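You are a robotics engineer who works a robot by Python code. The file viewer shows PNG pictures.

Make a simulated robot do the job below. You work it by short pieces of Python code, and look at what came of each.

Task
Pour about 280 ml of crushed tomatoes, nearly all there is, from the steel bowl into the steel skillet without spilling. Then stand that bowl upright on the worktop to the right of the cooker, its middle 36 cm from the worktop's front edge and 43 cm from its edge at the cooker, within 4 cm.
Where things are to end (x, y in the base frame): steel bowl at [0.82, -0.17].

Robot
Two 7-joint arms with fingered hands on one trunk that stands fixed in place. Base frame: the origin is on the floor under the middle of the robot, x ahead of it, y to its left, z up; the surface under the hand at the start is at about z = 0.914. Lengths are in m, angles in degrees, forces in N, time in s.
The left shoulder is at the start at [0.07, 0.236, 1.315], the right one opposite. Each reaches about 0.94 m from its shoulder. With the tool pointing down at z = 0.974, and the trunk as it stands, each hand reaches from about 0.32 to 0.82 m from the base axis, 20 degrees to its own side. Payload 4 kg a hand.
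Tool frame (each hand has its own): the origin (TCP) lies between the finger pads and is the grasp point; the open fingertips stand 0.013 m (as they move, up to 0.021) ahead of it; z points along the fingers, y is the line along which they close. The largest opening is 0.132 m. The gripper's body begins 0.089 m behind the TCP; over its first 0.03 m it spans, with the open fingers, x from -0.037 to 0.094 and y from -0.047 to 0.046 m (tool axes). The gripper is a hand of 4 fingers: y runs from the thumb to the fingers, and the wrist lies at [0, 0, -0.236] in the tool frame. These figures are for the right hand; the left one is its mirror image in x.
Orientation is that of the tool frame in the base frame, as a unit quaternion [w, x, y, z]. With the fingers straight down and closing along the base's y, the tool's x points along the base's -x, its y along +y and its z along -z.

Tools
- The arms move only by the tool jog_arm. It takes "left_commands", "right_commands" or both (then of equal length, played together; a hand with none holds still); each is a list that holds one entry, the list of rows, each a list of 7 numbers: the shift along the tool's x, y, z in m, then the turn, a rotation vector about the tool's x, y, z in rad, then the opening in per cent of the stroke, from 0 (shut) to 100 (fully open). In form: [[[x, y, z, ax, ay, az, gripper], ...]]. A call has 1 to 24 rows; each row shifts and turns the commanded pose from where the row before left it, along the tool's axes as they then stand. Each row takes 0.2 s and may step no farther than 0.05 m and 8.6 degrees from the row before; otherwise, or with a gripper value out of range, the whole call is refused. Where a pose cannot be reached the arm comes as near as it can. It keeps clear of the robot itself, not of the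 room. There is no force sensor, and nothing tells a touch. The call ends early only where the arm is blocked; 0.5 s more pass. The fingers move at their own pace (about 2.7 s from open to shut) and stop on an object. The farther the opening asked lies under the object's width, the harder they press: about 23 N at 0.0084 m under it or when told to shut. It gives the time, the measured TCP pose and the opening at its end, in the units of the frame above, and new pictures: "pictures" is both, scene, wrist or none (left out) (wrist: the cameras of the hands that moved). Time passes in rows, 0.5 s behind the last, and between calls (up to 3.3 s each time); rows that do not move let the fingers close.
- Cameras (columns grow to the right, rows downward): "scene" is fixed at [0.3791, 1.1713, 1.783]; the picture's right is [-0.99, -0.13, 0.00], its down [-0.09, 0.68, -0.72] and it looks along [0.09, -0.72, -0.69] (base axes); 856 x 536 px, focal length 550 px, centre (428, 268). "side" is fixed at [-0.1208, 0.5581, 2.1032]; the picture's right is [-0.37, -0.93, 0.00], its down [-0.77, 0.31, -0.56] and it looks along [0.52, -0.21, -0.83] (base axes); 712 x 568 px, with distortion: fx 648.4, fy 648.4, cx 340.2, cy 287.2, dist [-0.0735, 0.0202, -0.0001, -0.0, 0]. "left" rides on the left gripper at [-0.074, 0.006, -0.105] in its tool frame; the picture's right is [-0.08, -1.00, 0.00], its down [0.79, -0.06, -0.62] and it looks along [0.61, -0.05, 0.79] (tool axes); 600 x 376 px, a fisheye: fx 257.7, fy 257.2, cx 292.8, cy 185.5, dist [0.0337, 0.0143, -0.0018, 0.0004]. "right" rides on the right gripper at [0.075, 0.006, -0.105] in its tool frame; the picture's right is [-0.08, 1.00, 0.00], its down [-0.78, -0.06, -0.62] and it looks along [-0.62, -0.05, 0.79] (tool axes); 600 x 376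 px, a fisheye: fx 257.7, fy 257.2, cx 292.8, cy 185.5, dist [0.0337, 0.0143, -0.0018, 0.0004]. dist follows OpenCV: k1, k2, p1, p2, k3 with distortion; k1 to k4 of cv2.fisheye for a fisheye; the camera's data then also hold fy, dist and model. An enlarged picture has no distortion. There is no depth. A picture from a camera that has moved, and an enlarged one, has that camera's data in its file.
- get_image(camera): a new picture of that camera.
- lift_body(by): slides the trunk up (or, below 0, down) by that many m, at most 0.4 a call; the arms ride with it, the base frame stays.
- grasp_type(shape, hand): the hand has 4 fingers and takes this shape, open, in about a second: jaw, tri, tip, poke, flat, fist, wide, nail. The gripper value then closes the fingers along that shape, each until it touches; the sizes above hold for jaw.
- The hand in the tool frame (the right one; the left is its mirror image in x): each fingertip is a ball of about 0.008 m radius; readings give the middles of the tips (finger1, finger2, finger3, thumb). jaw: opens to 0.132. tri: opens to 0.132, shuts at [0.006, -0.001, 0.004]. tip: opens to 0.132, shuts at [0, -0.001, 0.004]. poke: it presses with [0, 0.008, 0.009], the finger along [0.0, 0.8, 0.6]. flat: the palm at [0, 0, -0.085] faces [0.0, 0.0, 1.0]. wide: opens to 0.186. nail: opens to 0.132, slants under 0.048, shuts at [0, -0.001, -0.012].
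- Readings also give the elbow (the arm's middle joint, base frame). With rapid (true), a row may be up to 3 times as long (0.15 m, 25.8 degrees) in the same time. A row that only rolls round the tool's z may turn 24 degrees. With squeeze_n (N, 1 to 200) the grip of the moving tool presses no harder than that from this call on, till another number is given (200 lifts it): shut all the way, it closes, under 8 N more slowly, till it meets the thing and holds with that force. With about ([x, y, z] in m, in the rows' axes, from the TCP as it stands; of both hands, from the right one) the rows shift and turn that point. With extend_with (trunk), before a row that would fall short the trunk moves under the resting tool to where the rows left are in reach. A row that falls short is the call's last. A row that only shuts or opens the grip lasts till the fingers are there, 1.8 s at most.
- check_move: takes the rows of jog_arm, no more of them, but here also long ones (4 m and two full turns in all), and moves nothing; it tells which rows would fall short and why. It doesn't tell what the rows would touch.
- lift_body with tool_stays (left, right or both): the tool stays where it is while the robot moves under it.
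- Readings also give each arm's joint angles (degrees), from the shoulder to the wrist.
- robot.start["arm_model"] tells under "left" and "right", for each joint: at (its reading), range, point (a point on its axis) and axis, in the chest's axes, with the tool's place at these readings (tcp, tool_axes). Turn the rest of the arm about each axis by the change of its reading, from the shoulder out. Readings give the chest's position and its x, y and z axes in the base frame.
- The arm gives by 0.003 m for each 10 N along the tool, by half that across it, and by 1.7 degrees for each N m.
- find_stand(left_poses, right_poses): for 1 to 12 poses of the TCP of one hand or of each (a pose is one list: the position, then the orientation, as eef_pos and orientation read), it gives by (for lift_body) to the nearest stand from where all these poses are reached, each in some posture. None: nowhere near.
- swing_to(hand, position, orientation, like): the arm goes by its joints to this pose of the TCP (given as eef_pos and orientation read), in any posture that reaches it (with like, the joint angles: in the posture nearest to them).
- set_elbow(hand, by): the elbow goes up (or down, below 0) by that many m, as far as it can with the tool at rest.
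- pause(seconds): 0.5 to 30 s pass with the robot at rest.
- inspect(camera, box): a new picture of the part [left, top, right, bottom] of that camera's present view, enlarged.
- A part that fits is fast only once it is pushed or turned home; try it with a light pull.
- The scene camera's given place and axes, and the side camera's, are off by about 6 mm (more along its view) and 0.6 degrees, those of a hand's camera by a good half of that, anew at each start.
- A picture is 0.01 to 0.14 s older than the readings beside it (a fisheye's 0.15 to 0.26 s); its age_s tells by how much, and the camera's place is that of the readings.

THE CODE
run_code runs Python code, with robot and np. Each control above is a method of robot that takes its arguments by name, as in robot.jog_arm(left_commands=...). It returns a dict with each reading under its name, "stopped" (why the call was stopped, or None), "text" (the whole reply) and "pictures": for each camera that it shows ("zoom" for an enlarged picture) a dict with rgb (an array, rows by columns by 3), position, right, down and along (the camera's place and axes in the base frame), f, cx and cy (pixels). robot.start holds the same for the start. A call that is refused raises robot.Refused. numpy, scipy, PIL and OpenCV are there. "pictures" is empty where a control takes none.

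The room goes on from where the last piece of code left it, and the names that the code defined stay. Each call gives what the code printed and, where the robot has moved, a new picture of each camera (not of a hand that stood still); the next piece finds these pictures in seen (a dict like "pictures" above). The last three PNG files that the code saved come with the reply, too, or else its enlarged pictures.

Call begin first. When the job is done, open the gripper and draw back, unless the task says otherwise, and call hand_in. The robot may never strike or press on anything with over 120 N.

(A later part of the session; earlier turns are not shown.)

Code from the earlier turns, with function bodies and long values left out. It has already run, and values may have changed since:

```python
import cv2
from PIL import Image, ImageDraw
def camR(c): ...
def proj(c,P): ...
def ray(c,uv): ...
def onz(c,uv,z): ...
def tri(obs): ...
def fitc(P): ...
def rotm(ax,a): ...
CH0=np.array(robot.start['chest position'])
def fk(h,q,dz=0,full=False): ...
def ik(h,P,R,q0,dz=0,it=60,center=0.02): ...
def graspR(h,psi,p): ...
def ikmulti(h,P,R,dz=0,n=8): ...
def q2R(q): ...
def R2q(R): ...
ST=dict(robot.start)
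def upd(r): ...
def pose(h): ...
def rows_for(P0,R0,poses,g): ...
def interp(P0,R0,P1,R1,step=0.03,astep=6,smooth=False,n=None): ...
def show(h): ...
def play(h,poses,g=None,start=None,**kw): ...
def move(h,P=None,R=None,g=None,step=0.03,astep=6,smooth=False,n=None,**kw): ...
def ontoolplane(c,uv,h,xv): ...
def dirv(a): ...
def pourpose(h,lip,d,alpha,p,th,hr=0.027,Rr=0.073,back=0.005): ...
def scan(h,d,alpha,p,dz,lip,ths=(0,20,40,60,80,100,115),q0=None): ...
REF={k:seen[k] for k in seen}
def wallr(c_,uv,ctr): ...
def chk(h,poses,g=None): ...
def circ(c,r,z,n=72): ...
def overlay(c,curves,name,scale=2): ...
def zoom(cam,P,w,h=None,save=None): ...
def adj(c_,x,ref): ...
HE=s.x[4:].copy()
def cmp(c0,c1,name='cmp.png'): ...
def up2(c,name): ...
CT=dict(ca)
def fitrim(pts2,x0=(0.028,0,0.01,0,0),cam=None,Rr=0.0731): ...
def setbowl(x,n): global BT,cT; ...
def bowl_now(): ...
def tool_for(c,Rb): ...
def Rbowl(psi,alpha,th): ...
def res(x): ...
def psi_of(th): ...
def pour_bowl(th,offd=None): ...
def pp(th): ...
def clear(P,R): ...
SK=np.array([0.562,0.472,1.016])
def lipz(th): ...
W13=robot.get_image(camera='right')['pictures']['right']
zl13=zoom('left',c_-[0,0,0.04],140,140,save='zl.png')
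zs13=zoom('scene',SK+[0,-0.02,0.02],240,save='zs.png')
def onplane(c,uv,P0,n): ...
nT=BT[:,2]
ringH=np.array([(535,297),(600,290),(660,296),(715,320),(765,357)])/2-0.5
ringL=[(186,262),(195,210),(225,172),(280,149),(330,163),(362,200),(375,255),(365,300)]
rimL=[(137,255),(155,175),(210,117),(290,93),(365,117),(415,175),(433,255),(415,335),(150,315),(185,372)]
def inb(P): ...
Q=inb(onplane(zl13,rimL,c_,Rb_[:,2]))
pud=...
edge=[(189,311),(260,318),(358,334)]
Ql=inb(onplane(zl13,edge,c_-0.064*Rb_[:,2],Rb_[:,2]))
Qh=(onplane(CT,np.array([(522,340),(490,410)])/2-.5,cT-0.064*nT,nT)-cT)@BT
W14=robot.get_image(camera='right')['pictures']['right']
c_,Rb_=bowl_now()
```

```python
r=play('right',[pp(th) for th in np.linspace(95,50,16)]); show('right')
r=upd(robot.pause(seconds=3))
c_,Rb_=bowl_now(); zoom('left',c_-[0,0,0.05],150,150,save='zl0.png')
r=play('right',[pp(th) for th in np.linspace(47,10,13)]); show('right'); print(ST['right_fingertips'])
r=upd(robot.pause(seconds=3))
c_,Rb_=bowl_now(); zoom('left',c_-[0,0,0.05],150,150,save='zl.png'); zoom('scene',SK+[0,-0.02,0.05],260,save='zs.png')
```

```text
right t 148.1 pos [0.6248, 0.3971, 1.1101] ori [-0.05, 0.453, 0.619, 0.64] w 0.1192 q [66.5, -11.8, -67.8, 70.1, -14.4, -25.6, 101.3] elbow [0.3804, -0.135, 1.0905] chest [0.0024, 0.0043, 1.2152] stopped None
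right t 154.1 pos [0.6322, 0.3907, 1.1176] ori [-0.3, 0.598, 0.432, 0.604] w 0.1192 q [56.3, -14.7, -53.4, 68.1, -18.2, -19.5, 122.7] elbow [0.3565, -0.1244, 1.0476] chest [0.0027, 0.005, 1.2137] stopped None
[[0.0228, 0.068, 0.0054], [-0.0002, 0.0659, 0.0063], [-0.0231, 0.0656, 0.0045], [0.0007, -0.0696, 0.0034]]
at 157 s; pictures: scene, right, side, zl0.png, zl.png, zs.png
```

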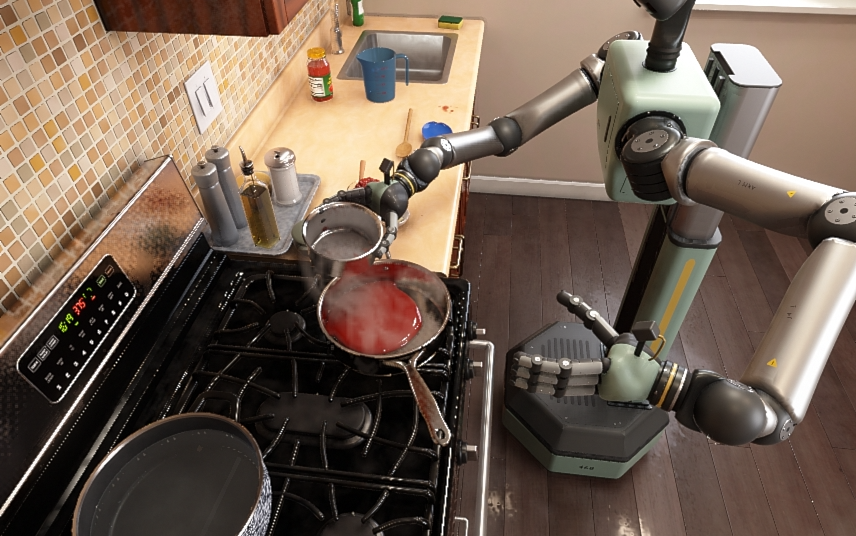

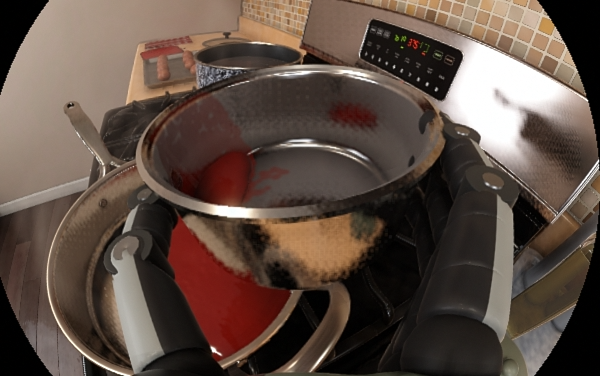

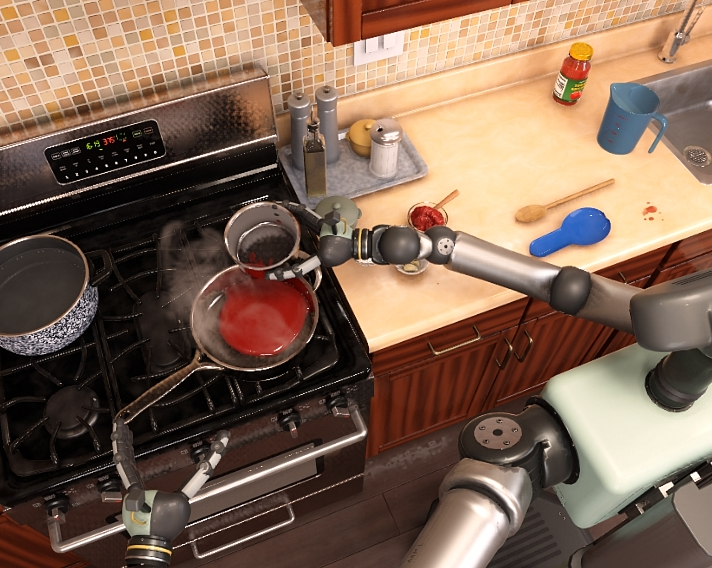

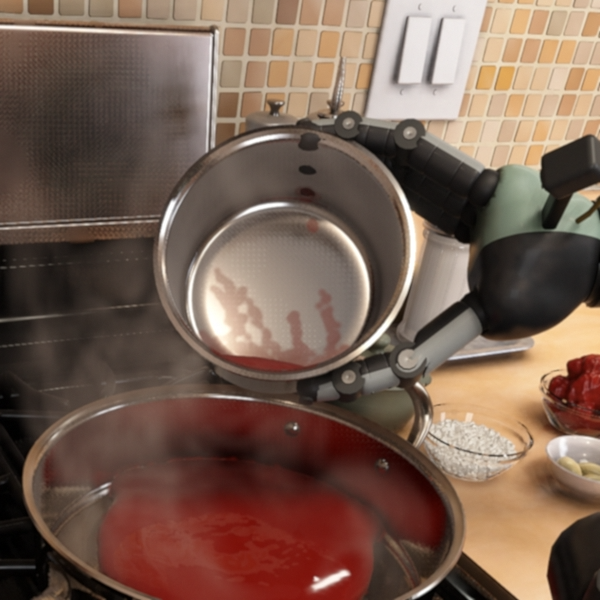

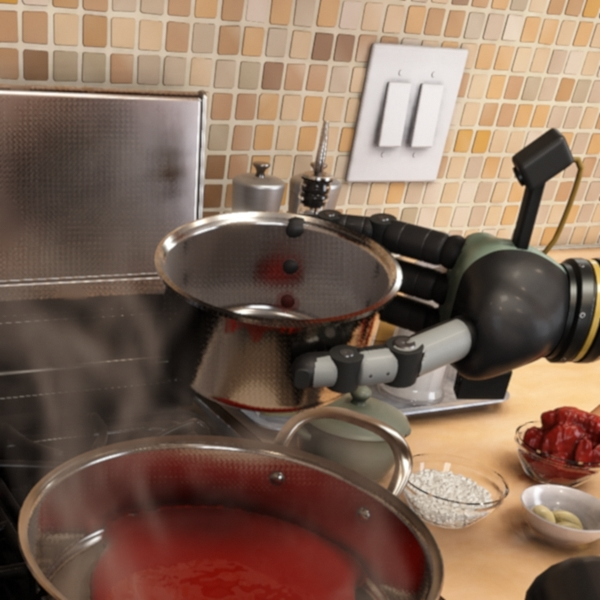

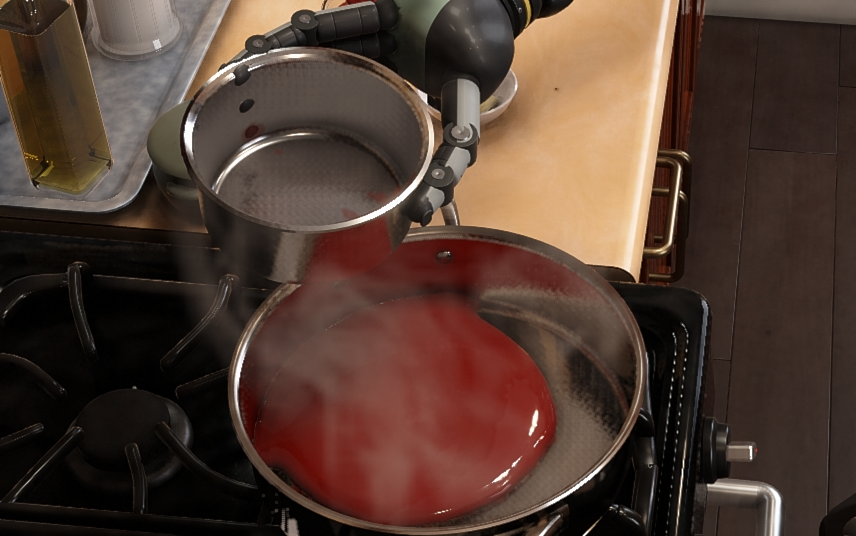

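```python
cb,Rb=pour_bowl(0)
r=move('right',*tool_for(cb+[0,0,0.012],Rb),step=0.006,astep=2.5)
r=move('right',*tool_for(np.array([0.60,0.15,1.16]),Rbowl(45,80,0)),step=0.025,astep=3,smooth=True)
r=move('right',*tool_for(np.array([0.66,-0.12,1.14]),Rbowl(12,80,0)),step=0.025,astep=4,smooth=True)
r=upd(robot.lift_body(by=0.15,tool_stays='right')); show('right'); print(ST['right_fingertips'])
W15=robot.get_image(camera='right')['pictures']['right']; up2(W15,'a0.png')
```

```text
right t 158.3 pos [0.6304, 0.3906, 1.1279] ori [-0.362, 0.624, 0.378, 0.58] w 0.1192 q [54.0, -16.4, -48.8, 68.4, -20.2, -19.6, 128.3] elbow [0.3456, -0.115, 1.0383] chest [0.0026, 0.005, 1.2137] stopped None
right t 162.1 pos [0.5867, 0.135, 1.1293] ori [-0.265, 0.674, 0.281, 0.63] w 0.1192 q [34.5, 13.5, -41.5, 119.6, -19.4, -44.3, 135.3] elbow [0.2832, -0.2953, 0.9427] chest [0.0024, 0.0019, 1.2128] stopped None
right t 165.8 pos [0.6373, -0.1236, 1.1074] ori [-0.071, 0.727, 0.071, 0.68] w 0.1189 q [19.5, 29.6, -31.6, 130.4, 15.6, -53.4, 114.1] elbow [0.2018, -0.3938, 0.9321] chest [0.0024, 0.0022, 1.2132] stopped None
right t 168.7 pos [0.6373, -0.125, 1.1079] ori [-0.071, 0.727, 0.071, 0.68] w 0.1189 q [7.5, 30.0, -38.5, 117.4, 26.2, -28.8, 109.7] elbow [0.1361, -0.3942, 1.0608] chest [0.0016, 0.0015, 1.364] stopped None
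[[0.0228, 0.068, 0.0054], [-0.0002, 0.0659, 0.0063], [-0.0231, 0.0656, 0.0045], [0.0007, -0.0696, 0.0034]]
at 169 s; pictures: scene, right, left, side, a0.png
```

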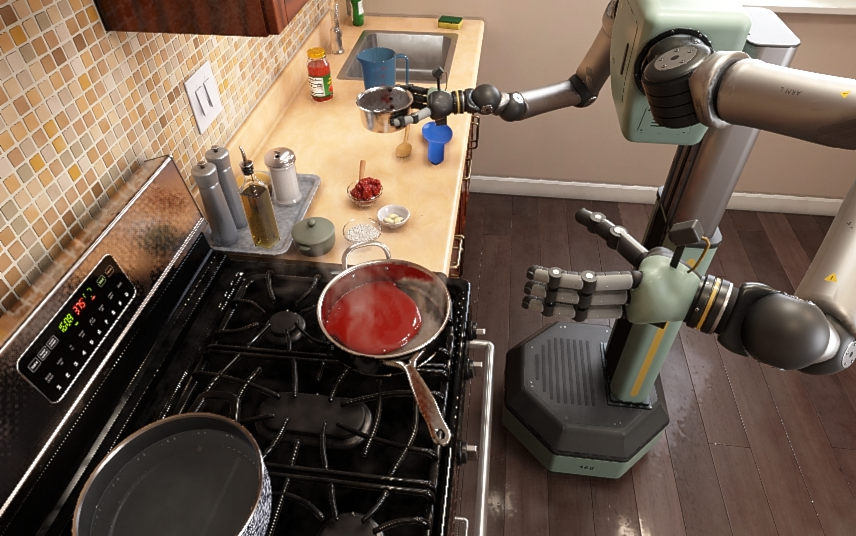

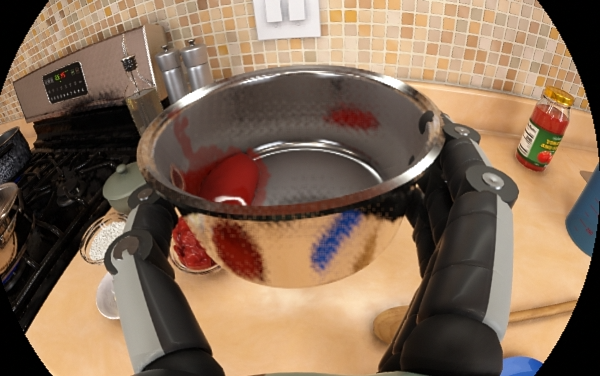

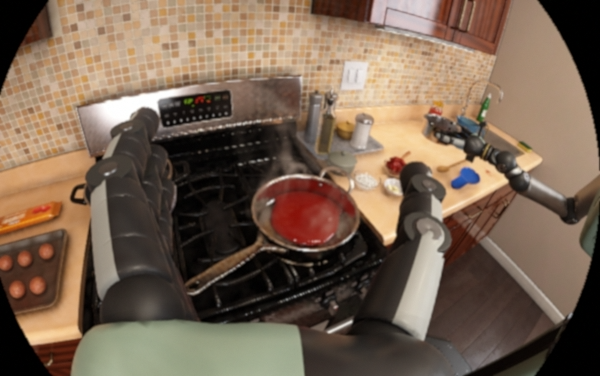

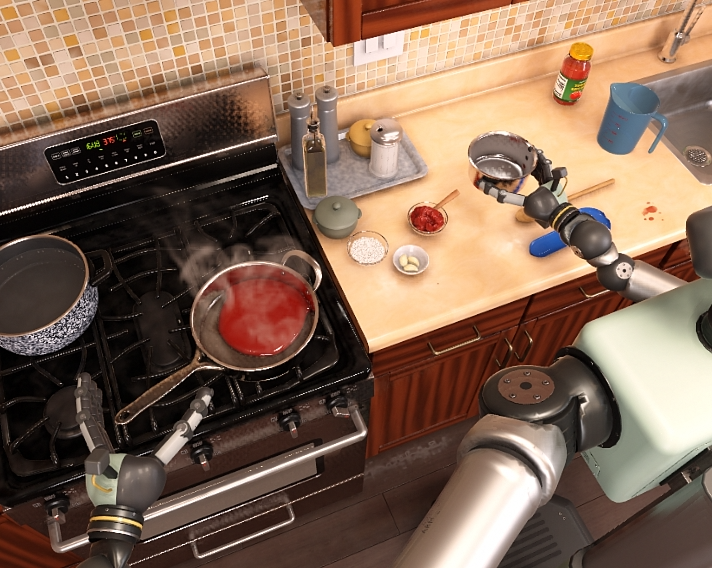

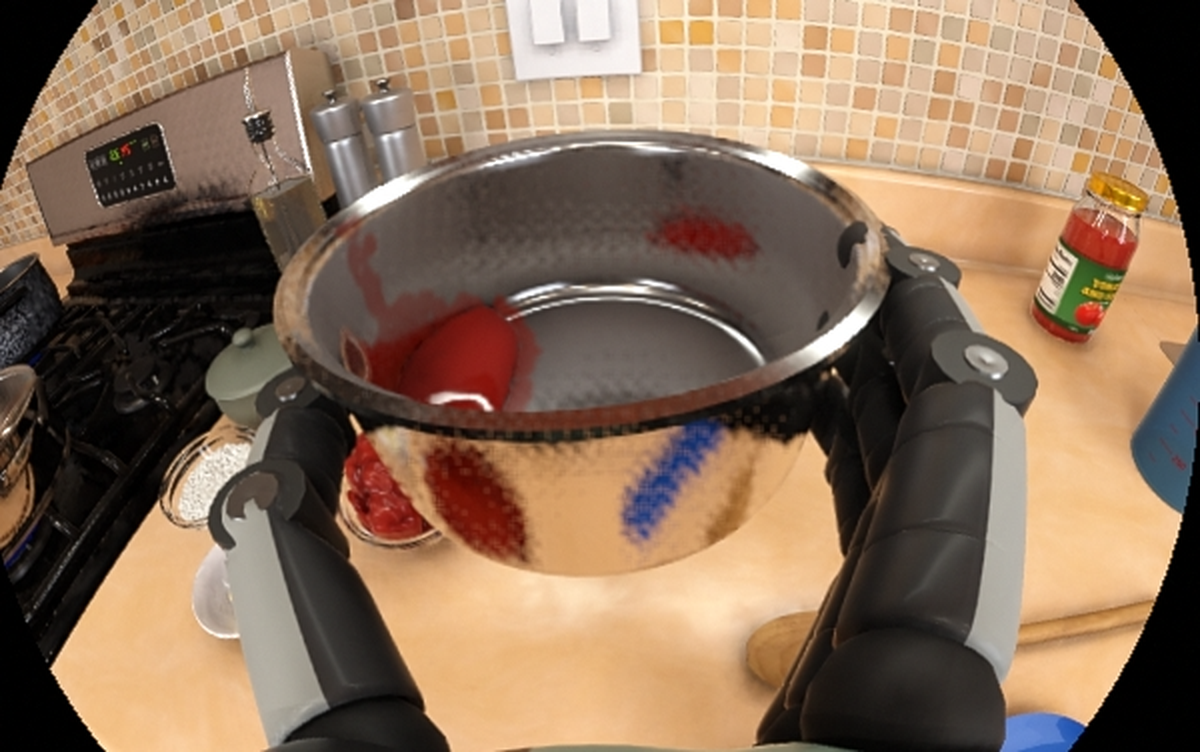

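```python
r15=[(273,315),(293,257),(370,193),(480,148),(615,129),(745,139),(830,176),(876,222),(890,285),(860,340),(780,393),(680,421),(560,432),(450,425),(350,398),(292,359)]
x,n,e=fitrim(r15); print(x,n,e); setbowl(x,n)
RP=graspR('right',-7,7)
def place_pose(zt):
    cb=cT-0.069*BT[:,2]            # middle of the bowl's base, tool frame
    P=np.array([0.82,-0.17,0])-RP@cb; P[2]=zt; return P
P=place_pose(0.952); print(P,'base z',(P+RP@(cT-0.069*BT[:,2]))[2],'tilt',np.degrees(np.arccos((RP@BT[:,2])[2])))
for nm,q in dict(paste_spoon=[0.726,-0.072,0.978],wood=[0.635,-0.2,0.93],rest=[0.535,-0.177,0.93],tray=[0.86,-0.056,0.93]).items(): print(nm,RP.T@(np.array(q)-P))
print(chk('right',[(place_pose(1.08),RP),(place_pose(0.95),RP)]))
r=move('right',place_pose(1.07),RP,step=0.025,astep=4,smooth=True)
r=move('right',place_pose(0.995),RP,step=0.012,smooth=True)
_,_,pts,_=fk('right',ST['right_joint angles'],ST['chest position'][2]-CH0[2],True); print(pts[3:6])
zoom('scene',[0.68,-0.16,0.97],220,save='zs.png'); zoom('side',[0.68,-0.16,0.97],280,save='zd.png'); zoom('left',[0.68,-0.16,0.97],120,save='zl.png')
```

```text
[ 0.033  -0.0009  0.0192 -3.5    -0.5736] [ 0.9981 -0.01   -0.061 ] 0.0009746581983652089
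[ 0.8013 -0.1679  0.952 ] base z 0.9135777149288168 tilt 3.5466397302763966
paste_spoon [ 0.0153 -0.086  -0.0889]
wood [-0.0415  0.0522 -0.1572]
rest [-0.0539  0.0415 -0.2585]
tray [-0.0164 -0.1182  0.047 ]
every row is in reach
right fingertips at the last pose, as now bent (base frame): [[0.802, -0.236, 0.972], [0.8, -0.234, 0.949], [0.796, -0.232, 0.926], [0.815, -0.099, 0.949]]
right t 171.6 pos [0.8022, -0.1675, 1.0697] ori [0.041, 0.747, -0.046, 0.661] w 0.1181 q [27.3, 11.4, -36.7, 80.4, 33.8, -27.0, 106.6] elbow [0.2498, -0.2868, 1.0711] chest [0.0027, 0.0019, 1.3628] stopped None
right t 173.9 pos [0.8027, -0.168, 0.9951] ori [0.04, 0.747, -0.045, 0.662] w 0.1181 q [26.1, 8.8, -37.5, 68.5, 33.9, -16.3, 111.2] elbow [0.2453, -0.2723, 1.0641] chest [0.0027, 0.0019, 1.3629] stopped None
[[ 0.2441 -0.27    1.0633]
 [ 0.4891 -0.1404  1.0124]
 [ 0.5668 -0.142   1.0238]]
at 174 s; pictures: scene, right, side, zs.png, zd.png, zl.png
```

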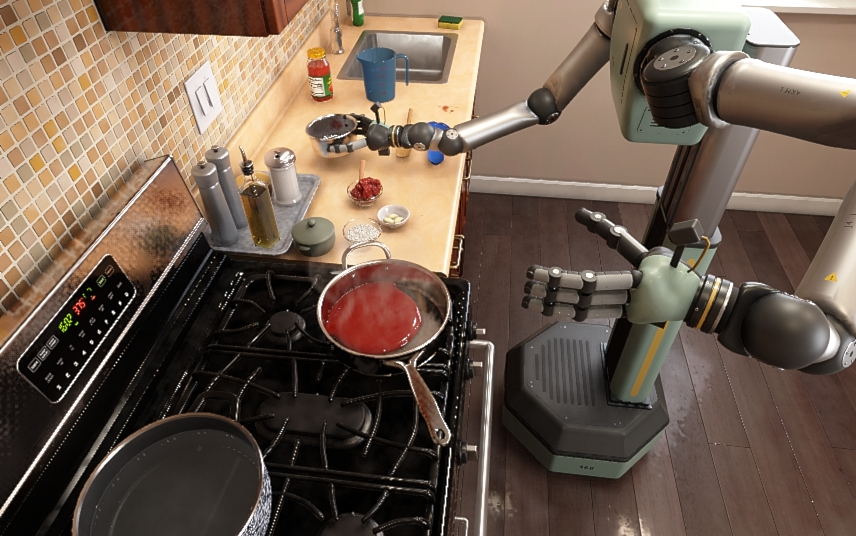

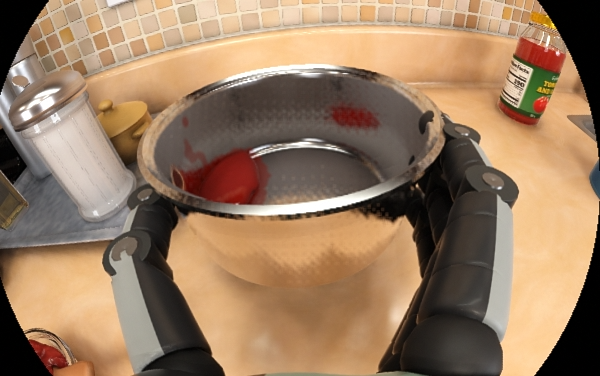

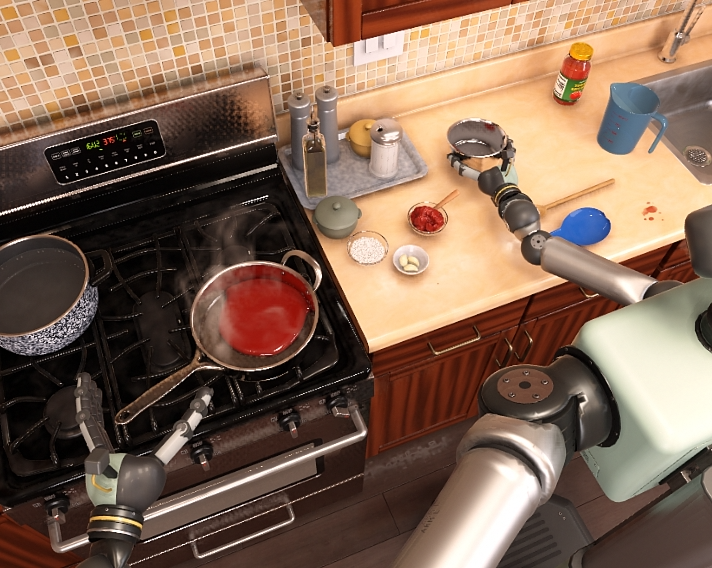

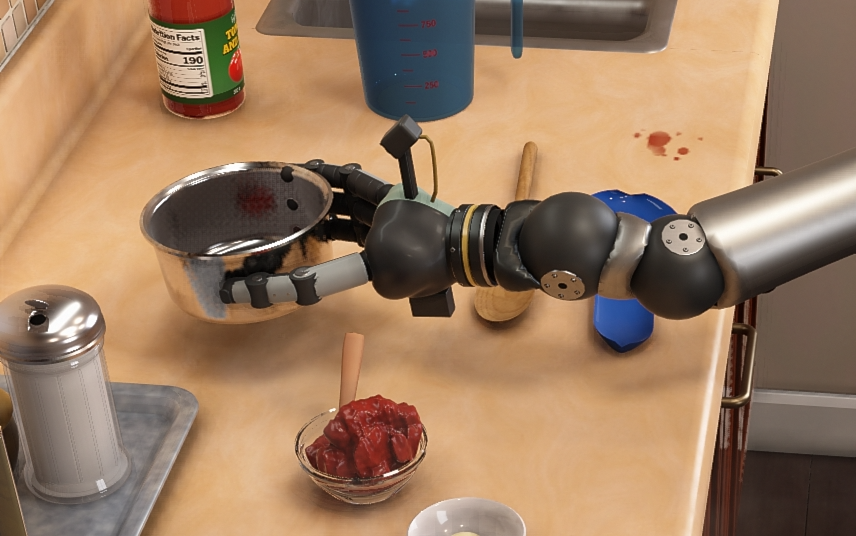

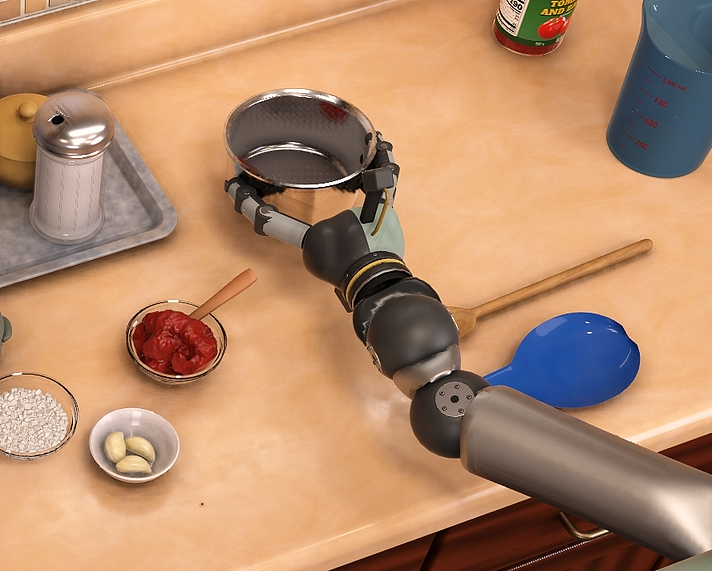

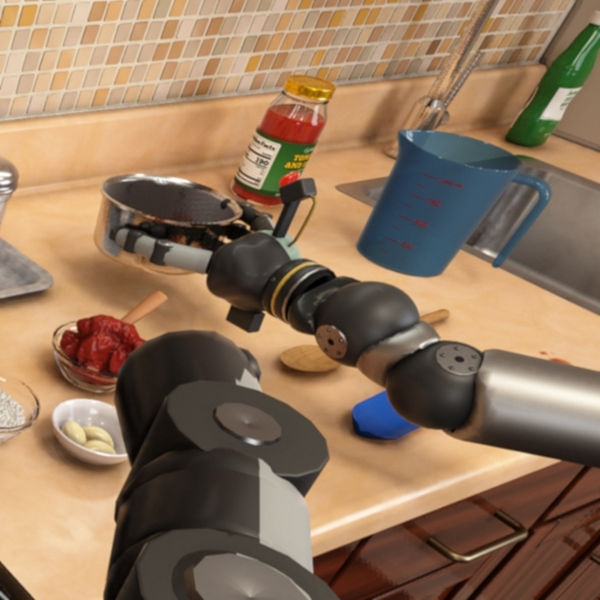

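```python
zs=zoom('scene',[0.68,-0.16,0.97],220); zl=zoom('left',[0.68,-0.16,0.97],120)
P,R=pose('right')
for nm,us,ul in (('box a',(413,316),(227,319)),('box b',(451,317),(250,333)),('thumb dip cap',(258,277),(143,240)),('cam',(400,135),(300,190))):
    Q,e=tri([(zs,us),(zl,ul)]); print(nm,R.T@(Q-P),e)
r=upd(robot.set_elbow(hand='right',by=0.07)); show('right')
_,_,pts,_=fk('right',ST['right_joint angles'],ST['chest position'][2]-CH0[2],True); print(pts[3:6])
```

```text
box a [-0.0377 -0.0491 -0.1256] [0.007182672007667722, 0.007182672007667417]
box b [-0.0387 -0.0483 -0.1549] [0.006619591002048019, 0.006619591002047868]
thumb dip cap [ 0.0096 -0.081  -0.0247] [0.006466137415824756, 0.006466137415824801]
cam [ 0.0934 -0.0271 -0.1335] [0.006112582393154776, 0.0061125823931548525]
right t 175.6 pos [0.8026, -0.1675, 0.9957] ori [0.04, 0.747, -0.045, 0.662] w 0.1179 q [44.2, 22.0, -78.4, 66.2, 44.6, -35.2, 143.0] elbow [0.306, -0.3372, 1.1277] chest [0.0028, 0.0016, 1.3627] stopped None
[[ 0.3065 -0.3374  1.1283]
 [ 0.4956 -0.1693  1.0041]
 [ 0.5665 -0.1416  1.0235]]
at 176 s; pictures: scene, left, side, 165_zoom.png, 167_zoom.png
```

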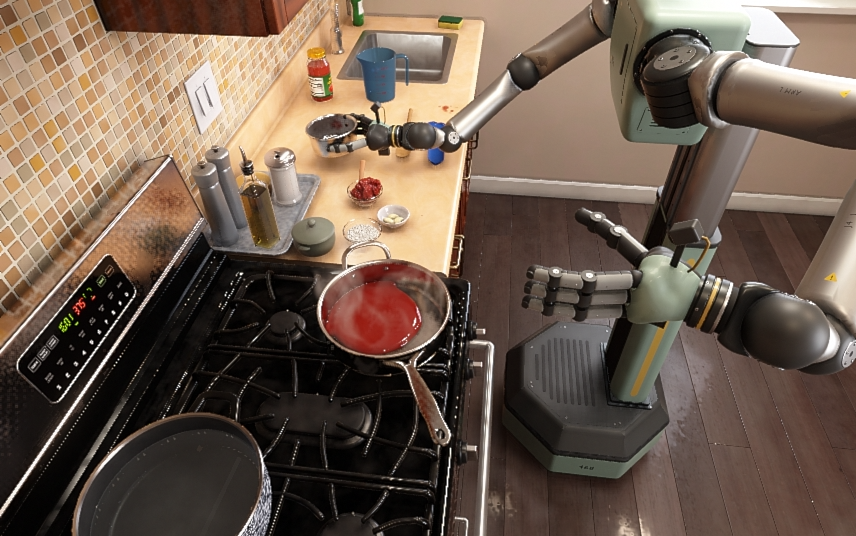

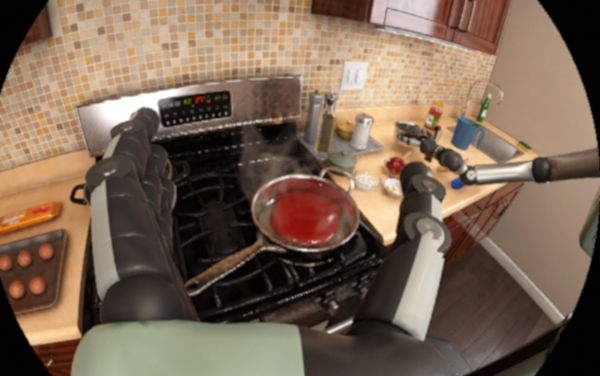

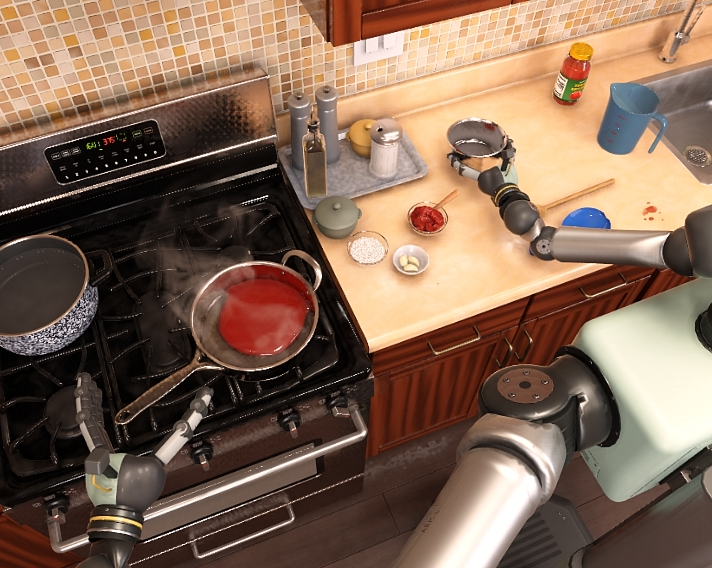

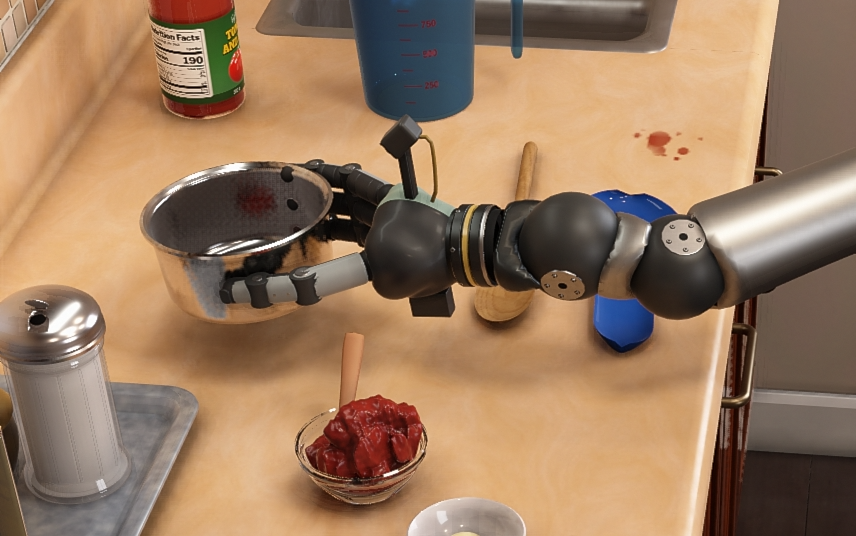

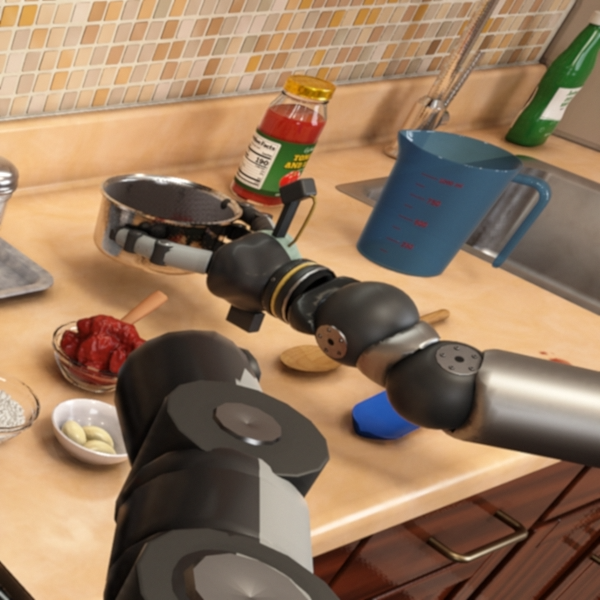

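```python
r=upd(robot.set_elbow(hand='right',by=-0.065)); show('right')
r=move('right',place_pose(0.965),RP,step=0.008,smooth=True)
_,_,pts,_=fk('right',ST['right_joint angles'],ST['chest position'][2]-CH0[2],True); print(pts[3:6])
Wa=robot.get_image(camera='right')['pictures']['right']
r=move('right',place_pose(0.953),RP,step=0.002)
r=upd(robot.pause(seconds=0.5))
Wb=robot.get_image(camera='right')['pictures']['right']; cmp(Wa,Wb)
zoom('scene',[0.70,-0.16,0.95],200,save='zs.png'); zoom('left',[0.70,-0.16,0.95],110,save='zl.png')
```

```text
right t 177.0 pos [0.8023, -0.1671, 0.9955] ori [0.04, 0.749, -0.044, 0.66] w 0.1178 q [27.8, 11.0, -42.4, 68.2, 35.9, -18.4, 115.1] elbow [0.2505, -0.2826, 1.0686] chest [0.0024, 0.0022, 1.3629] stopped None
right t 178.6 pos [0.801, -0.1685, 0.9654] ori [0.04, 0.748, -0.045, 0.662] w 0.1178 q [27.5, 9.2, -42.1, 62.3, 35.9, -13.5, 116.9] elbow [0.2524, -0.2699, 1.0667] chest [0.0026, 0.0018, 1.3629] stopped None
[[ 0.2499 -0.2706  1.0668]
 [ 0.4872 -0.1414  0.9863]
 [ 0.5654 -0.1426  0.9935]]
right t 180.4 pos [0.8005, -0.1694, 0.9524] ori [0.041, 0.745, -0.046, 0.664] w 0.1179 q [27.6, 8.1, -42.0, 59.0, 36.2, -10.8, 117.7] elbow [0.2494, -0.2626, 1.069] chest [0.0018, 0.0029, 1.3642] stopped None
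at 181 s; pictures: scene, right, side, cmp.png, zs.png, zl.png
```

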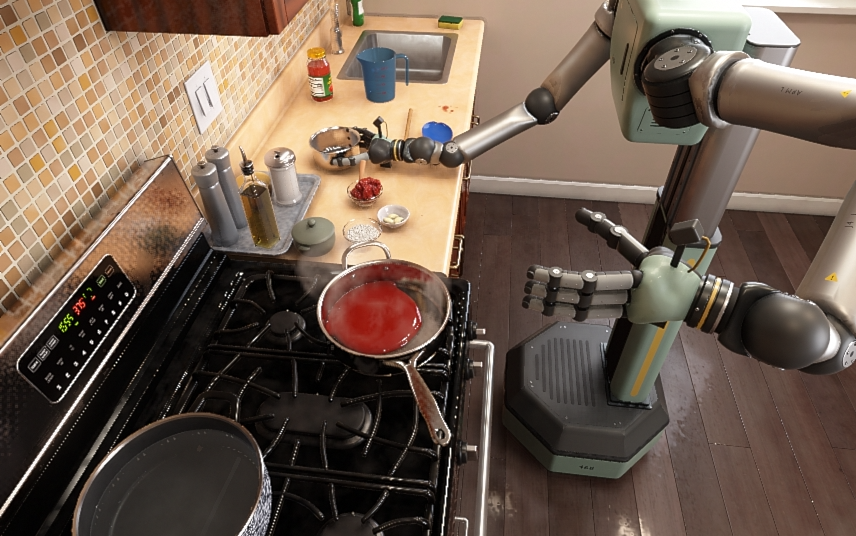

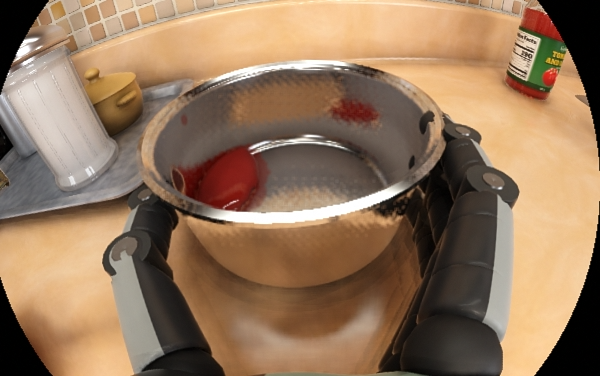

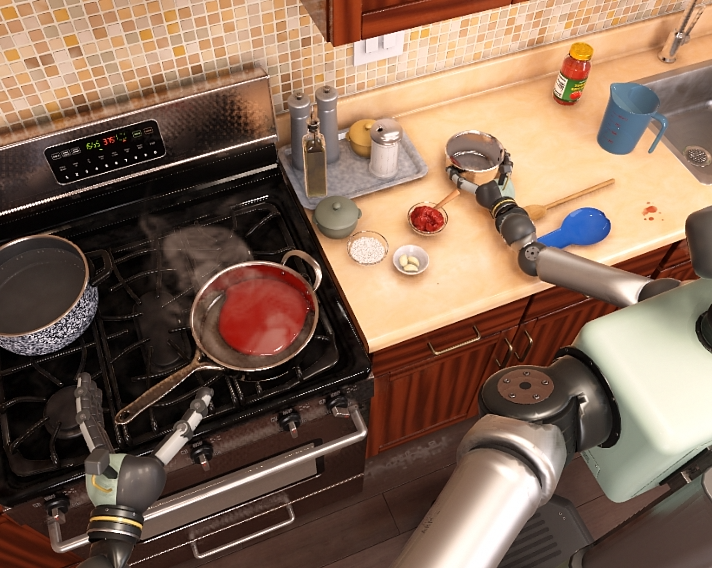

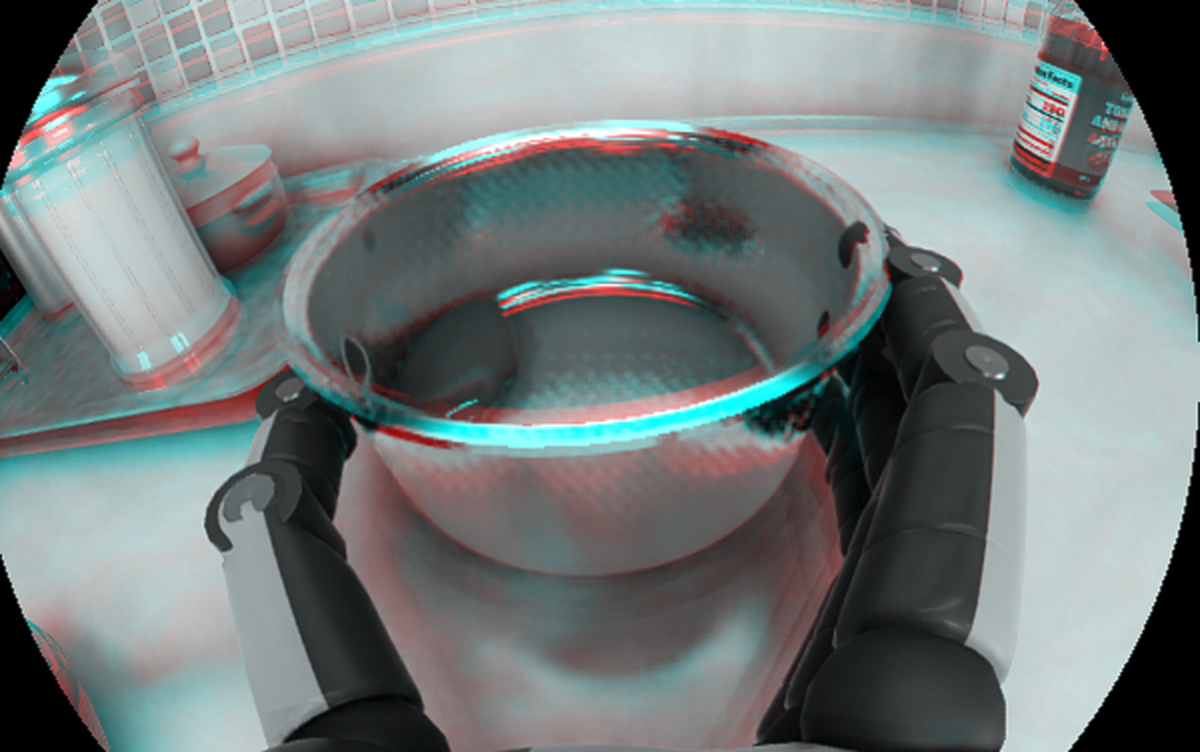

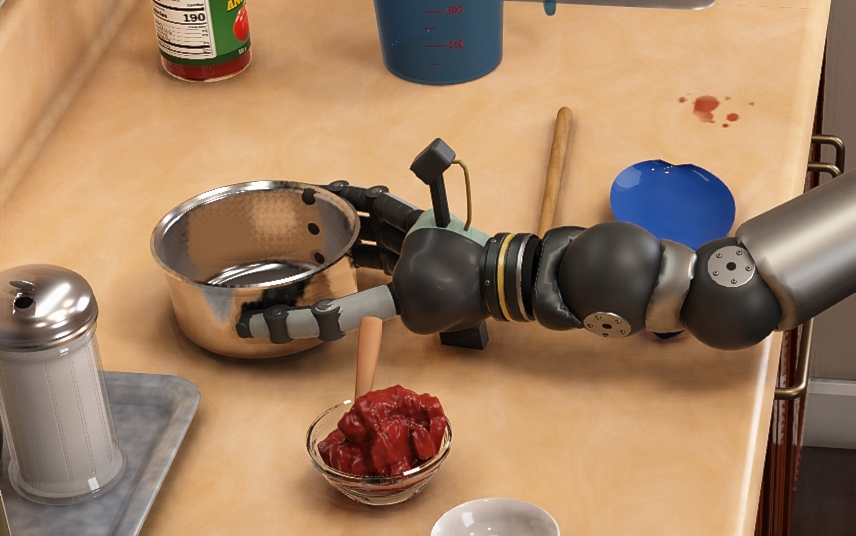

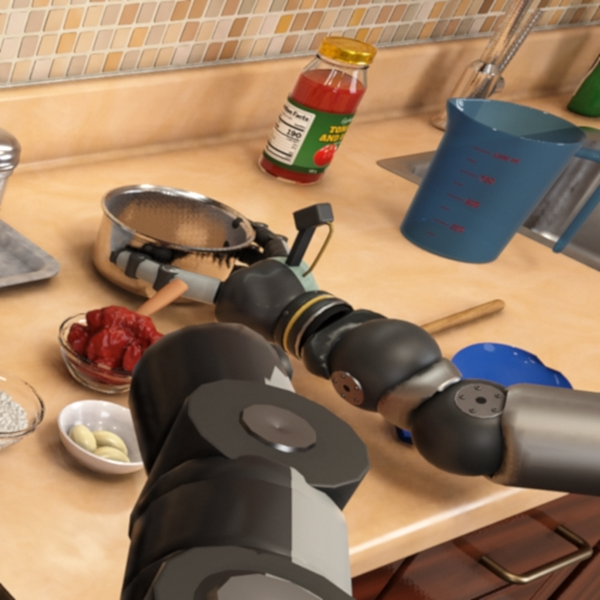

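```python
Pt,Rt=pose('right')
r=play('right',[(Pt,Rt)]*5,g=[70,76,82,88,90]); show('right'); print(ST['right_fingertips'])
Wc=robot.get_image(camera='right')['pictures']['right']; up2(Wc,'a0.png')
r=move('right',Pt+[0,0,0.03]-0.004*dirv(-7),Rt,step=0.006)
r=move('right',Pt+[0,0,0.14]-0.01*dirv(-7),Rt,step=0.02)
r=move('right',[0.72,-0.17,1.13],graspR('right',0,15),step=0.025)
r=upd(robot.pause(seconds=0.5))
Wd=robot.get_image(camera='right')['pictures']['right']
overlay(adj(Wd,HE,Wd),[(circ([0.82,-0.17],0.0731,0.9828),'lime')],'ov.png')
```

```text
right t 184.5 pos [0.7997, -0.1687, 0.9514] ori [0.039, 0.747, -0.044, 0.662] w 0.1684 q [27.5, 8.2, -41.9, 59.3, 36.0, -11.2, 117.6] elbow [0.2494, -0.2626, 1.069] chest [0.0021, 0.0015, 1.364] stopped None
[[0.0233, 0.0908, -0.0056], [-0.0001, 0.0915, -0.0066], [-0.0233, 0.0914, -0.0055], [-0.0003, -0.0928, -0.0085]]
right t 186.0 pos [0.7966, -0.1695, 0.9814] ori [0.043, 0.744, -0.049, 0.665] w 0.1687 q [26.5, 9.7, -41.2, 66.4, 36.6, -15.5, 114.4] elbow [0.2456, -0.2726, 1.0651] chest [0.002, 0.0014, 1.364] stopped None
right t 187.7 pos [0.7899, -0.1668, 1.0916] ori [0.041, 0.746, -0.046, 0.663] w 0.1687 q [28.0, 14.6, -40.0, 85.6, 36.4, -31.7, 107.1] elbow [0.2509, -0.3018, 1.0741] chest [0.0021, 0.0014, 1.3639] stopped None
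right t 189.0 pos [0.7208, -0.172, 1.1294] ori [-0.001, 0.793, 0.001, 0.609] w 0.1687 q [21.1, 23.3, -32.9, 108.9, 22.4, -50.5, 109.7] elbow [0.2114, -0.3588, 1.0683] chest [0.0019, 0.0012, 1.364] stopped None
at 190 s; pictures: scene, right, side, a0.png, ov.png
```

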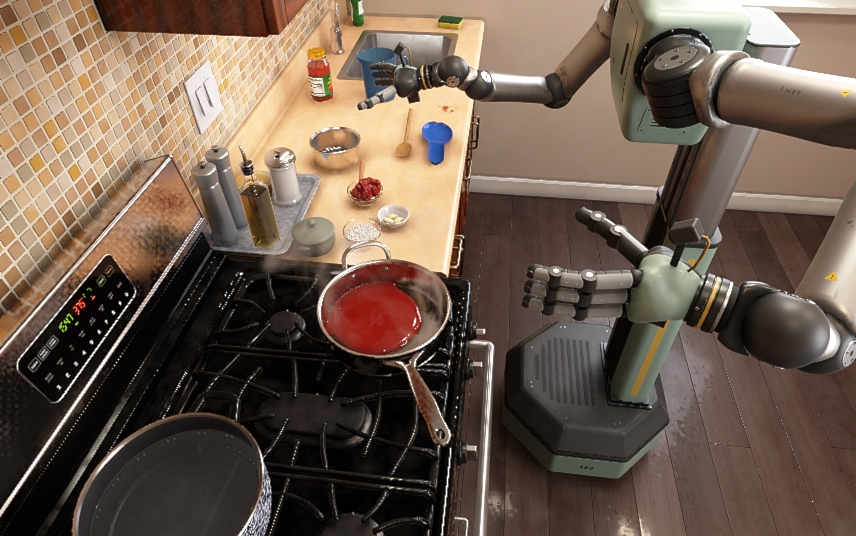

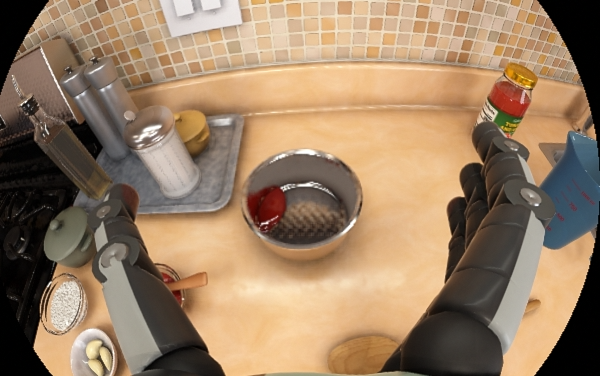

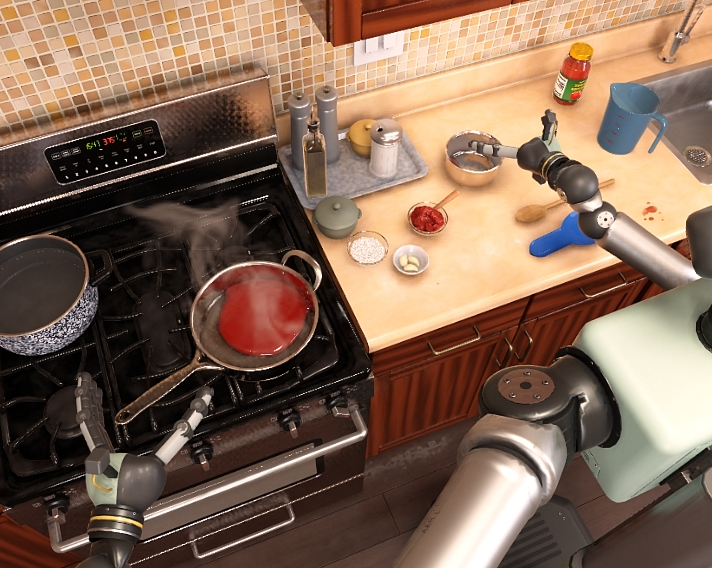

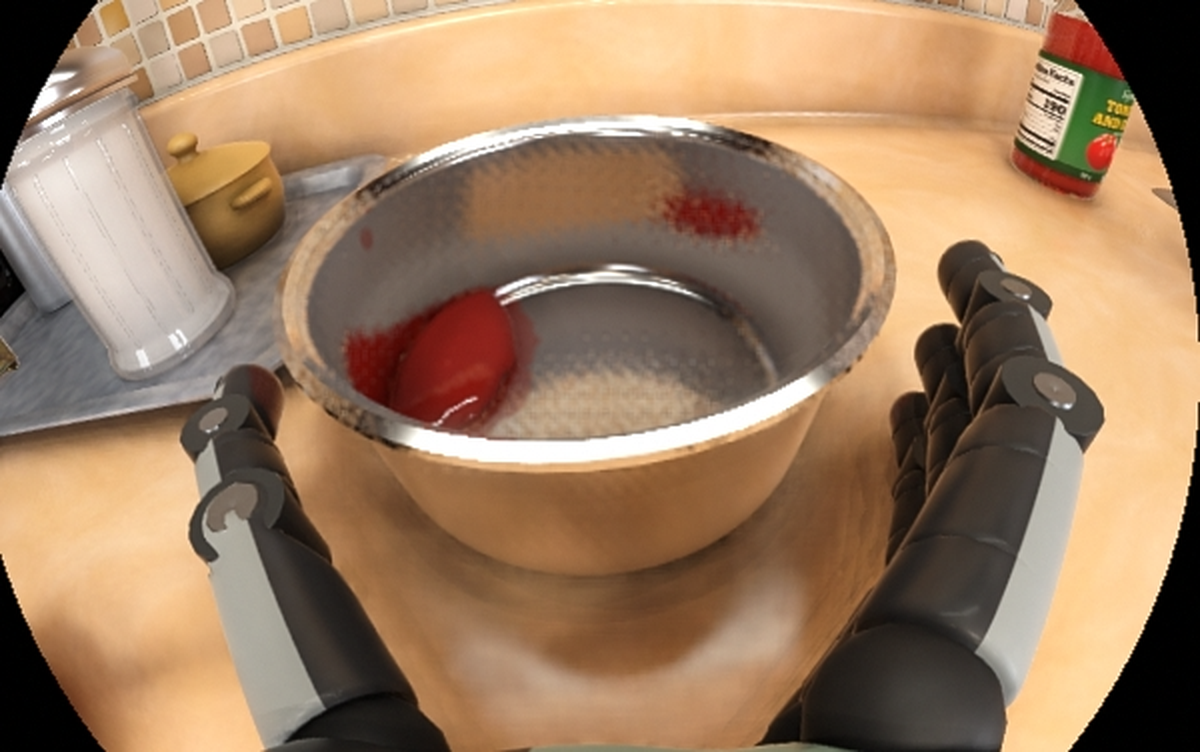

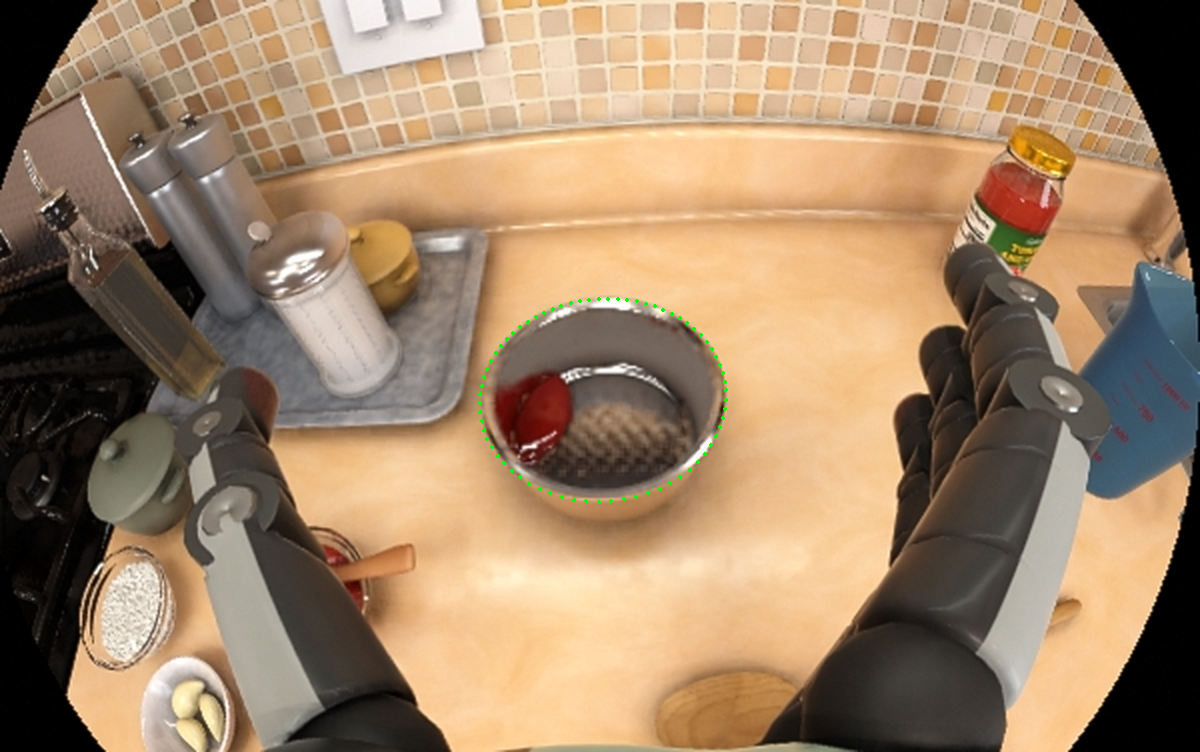

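```python
r=move('right',[0.52,-0.36,1.2],graspR('right',0,10),step=0.03,smooth=True)
r=upd(robot.pause(seconds=1))
sd=robot.get_image(camera='side')['pictures']['side']
a_=cv2.cvtColor(REF['side']['rgb'],cv2.COLOR_RGB2GRAY); b_=cv2.cvtColor(sd['rgb'],cv2.COLOR_RGB2GRAY)
Image.fromarray(np.stack([a_,b_,b_],2)[30:440,100:712]).resize((1224,820),Image.LANCZOS).save('cmp.png')
zoom('scene',[0.62,0.1,0.93],280,save='zs.png'); zoom('side',[0.58,0.40,0.95],260,save='zd.png')
```

```text
right t 193.2 pos [0.5185, -0.3587, 1.2005] ori [-0.004, 0.765, 0.001, 0.644] w 0.1687 q [-67.2, 75.1, 35.0, 144.0, 26.5, -37.0, 150.4] elbow [0.0155, -0.5742, 1.3117] chest [-0.0005, 0.0012, 1.3625] stopped None
at 194 s; pictures: scene, right, left, side, cmp.png, zs.png, zd.png
```

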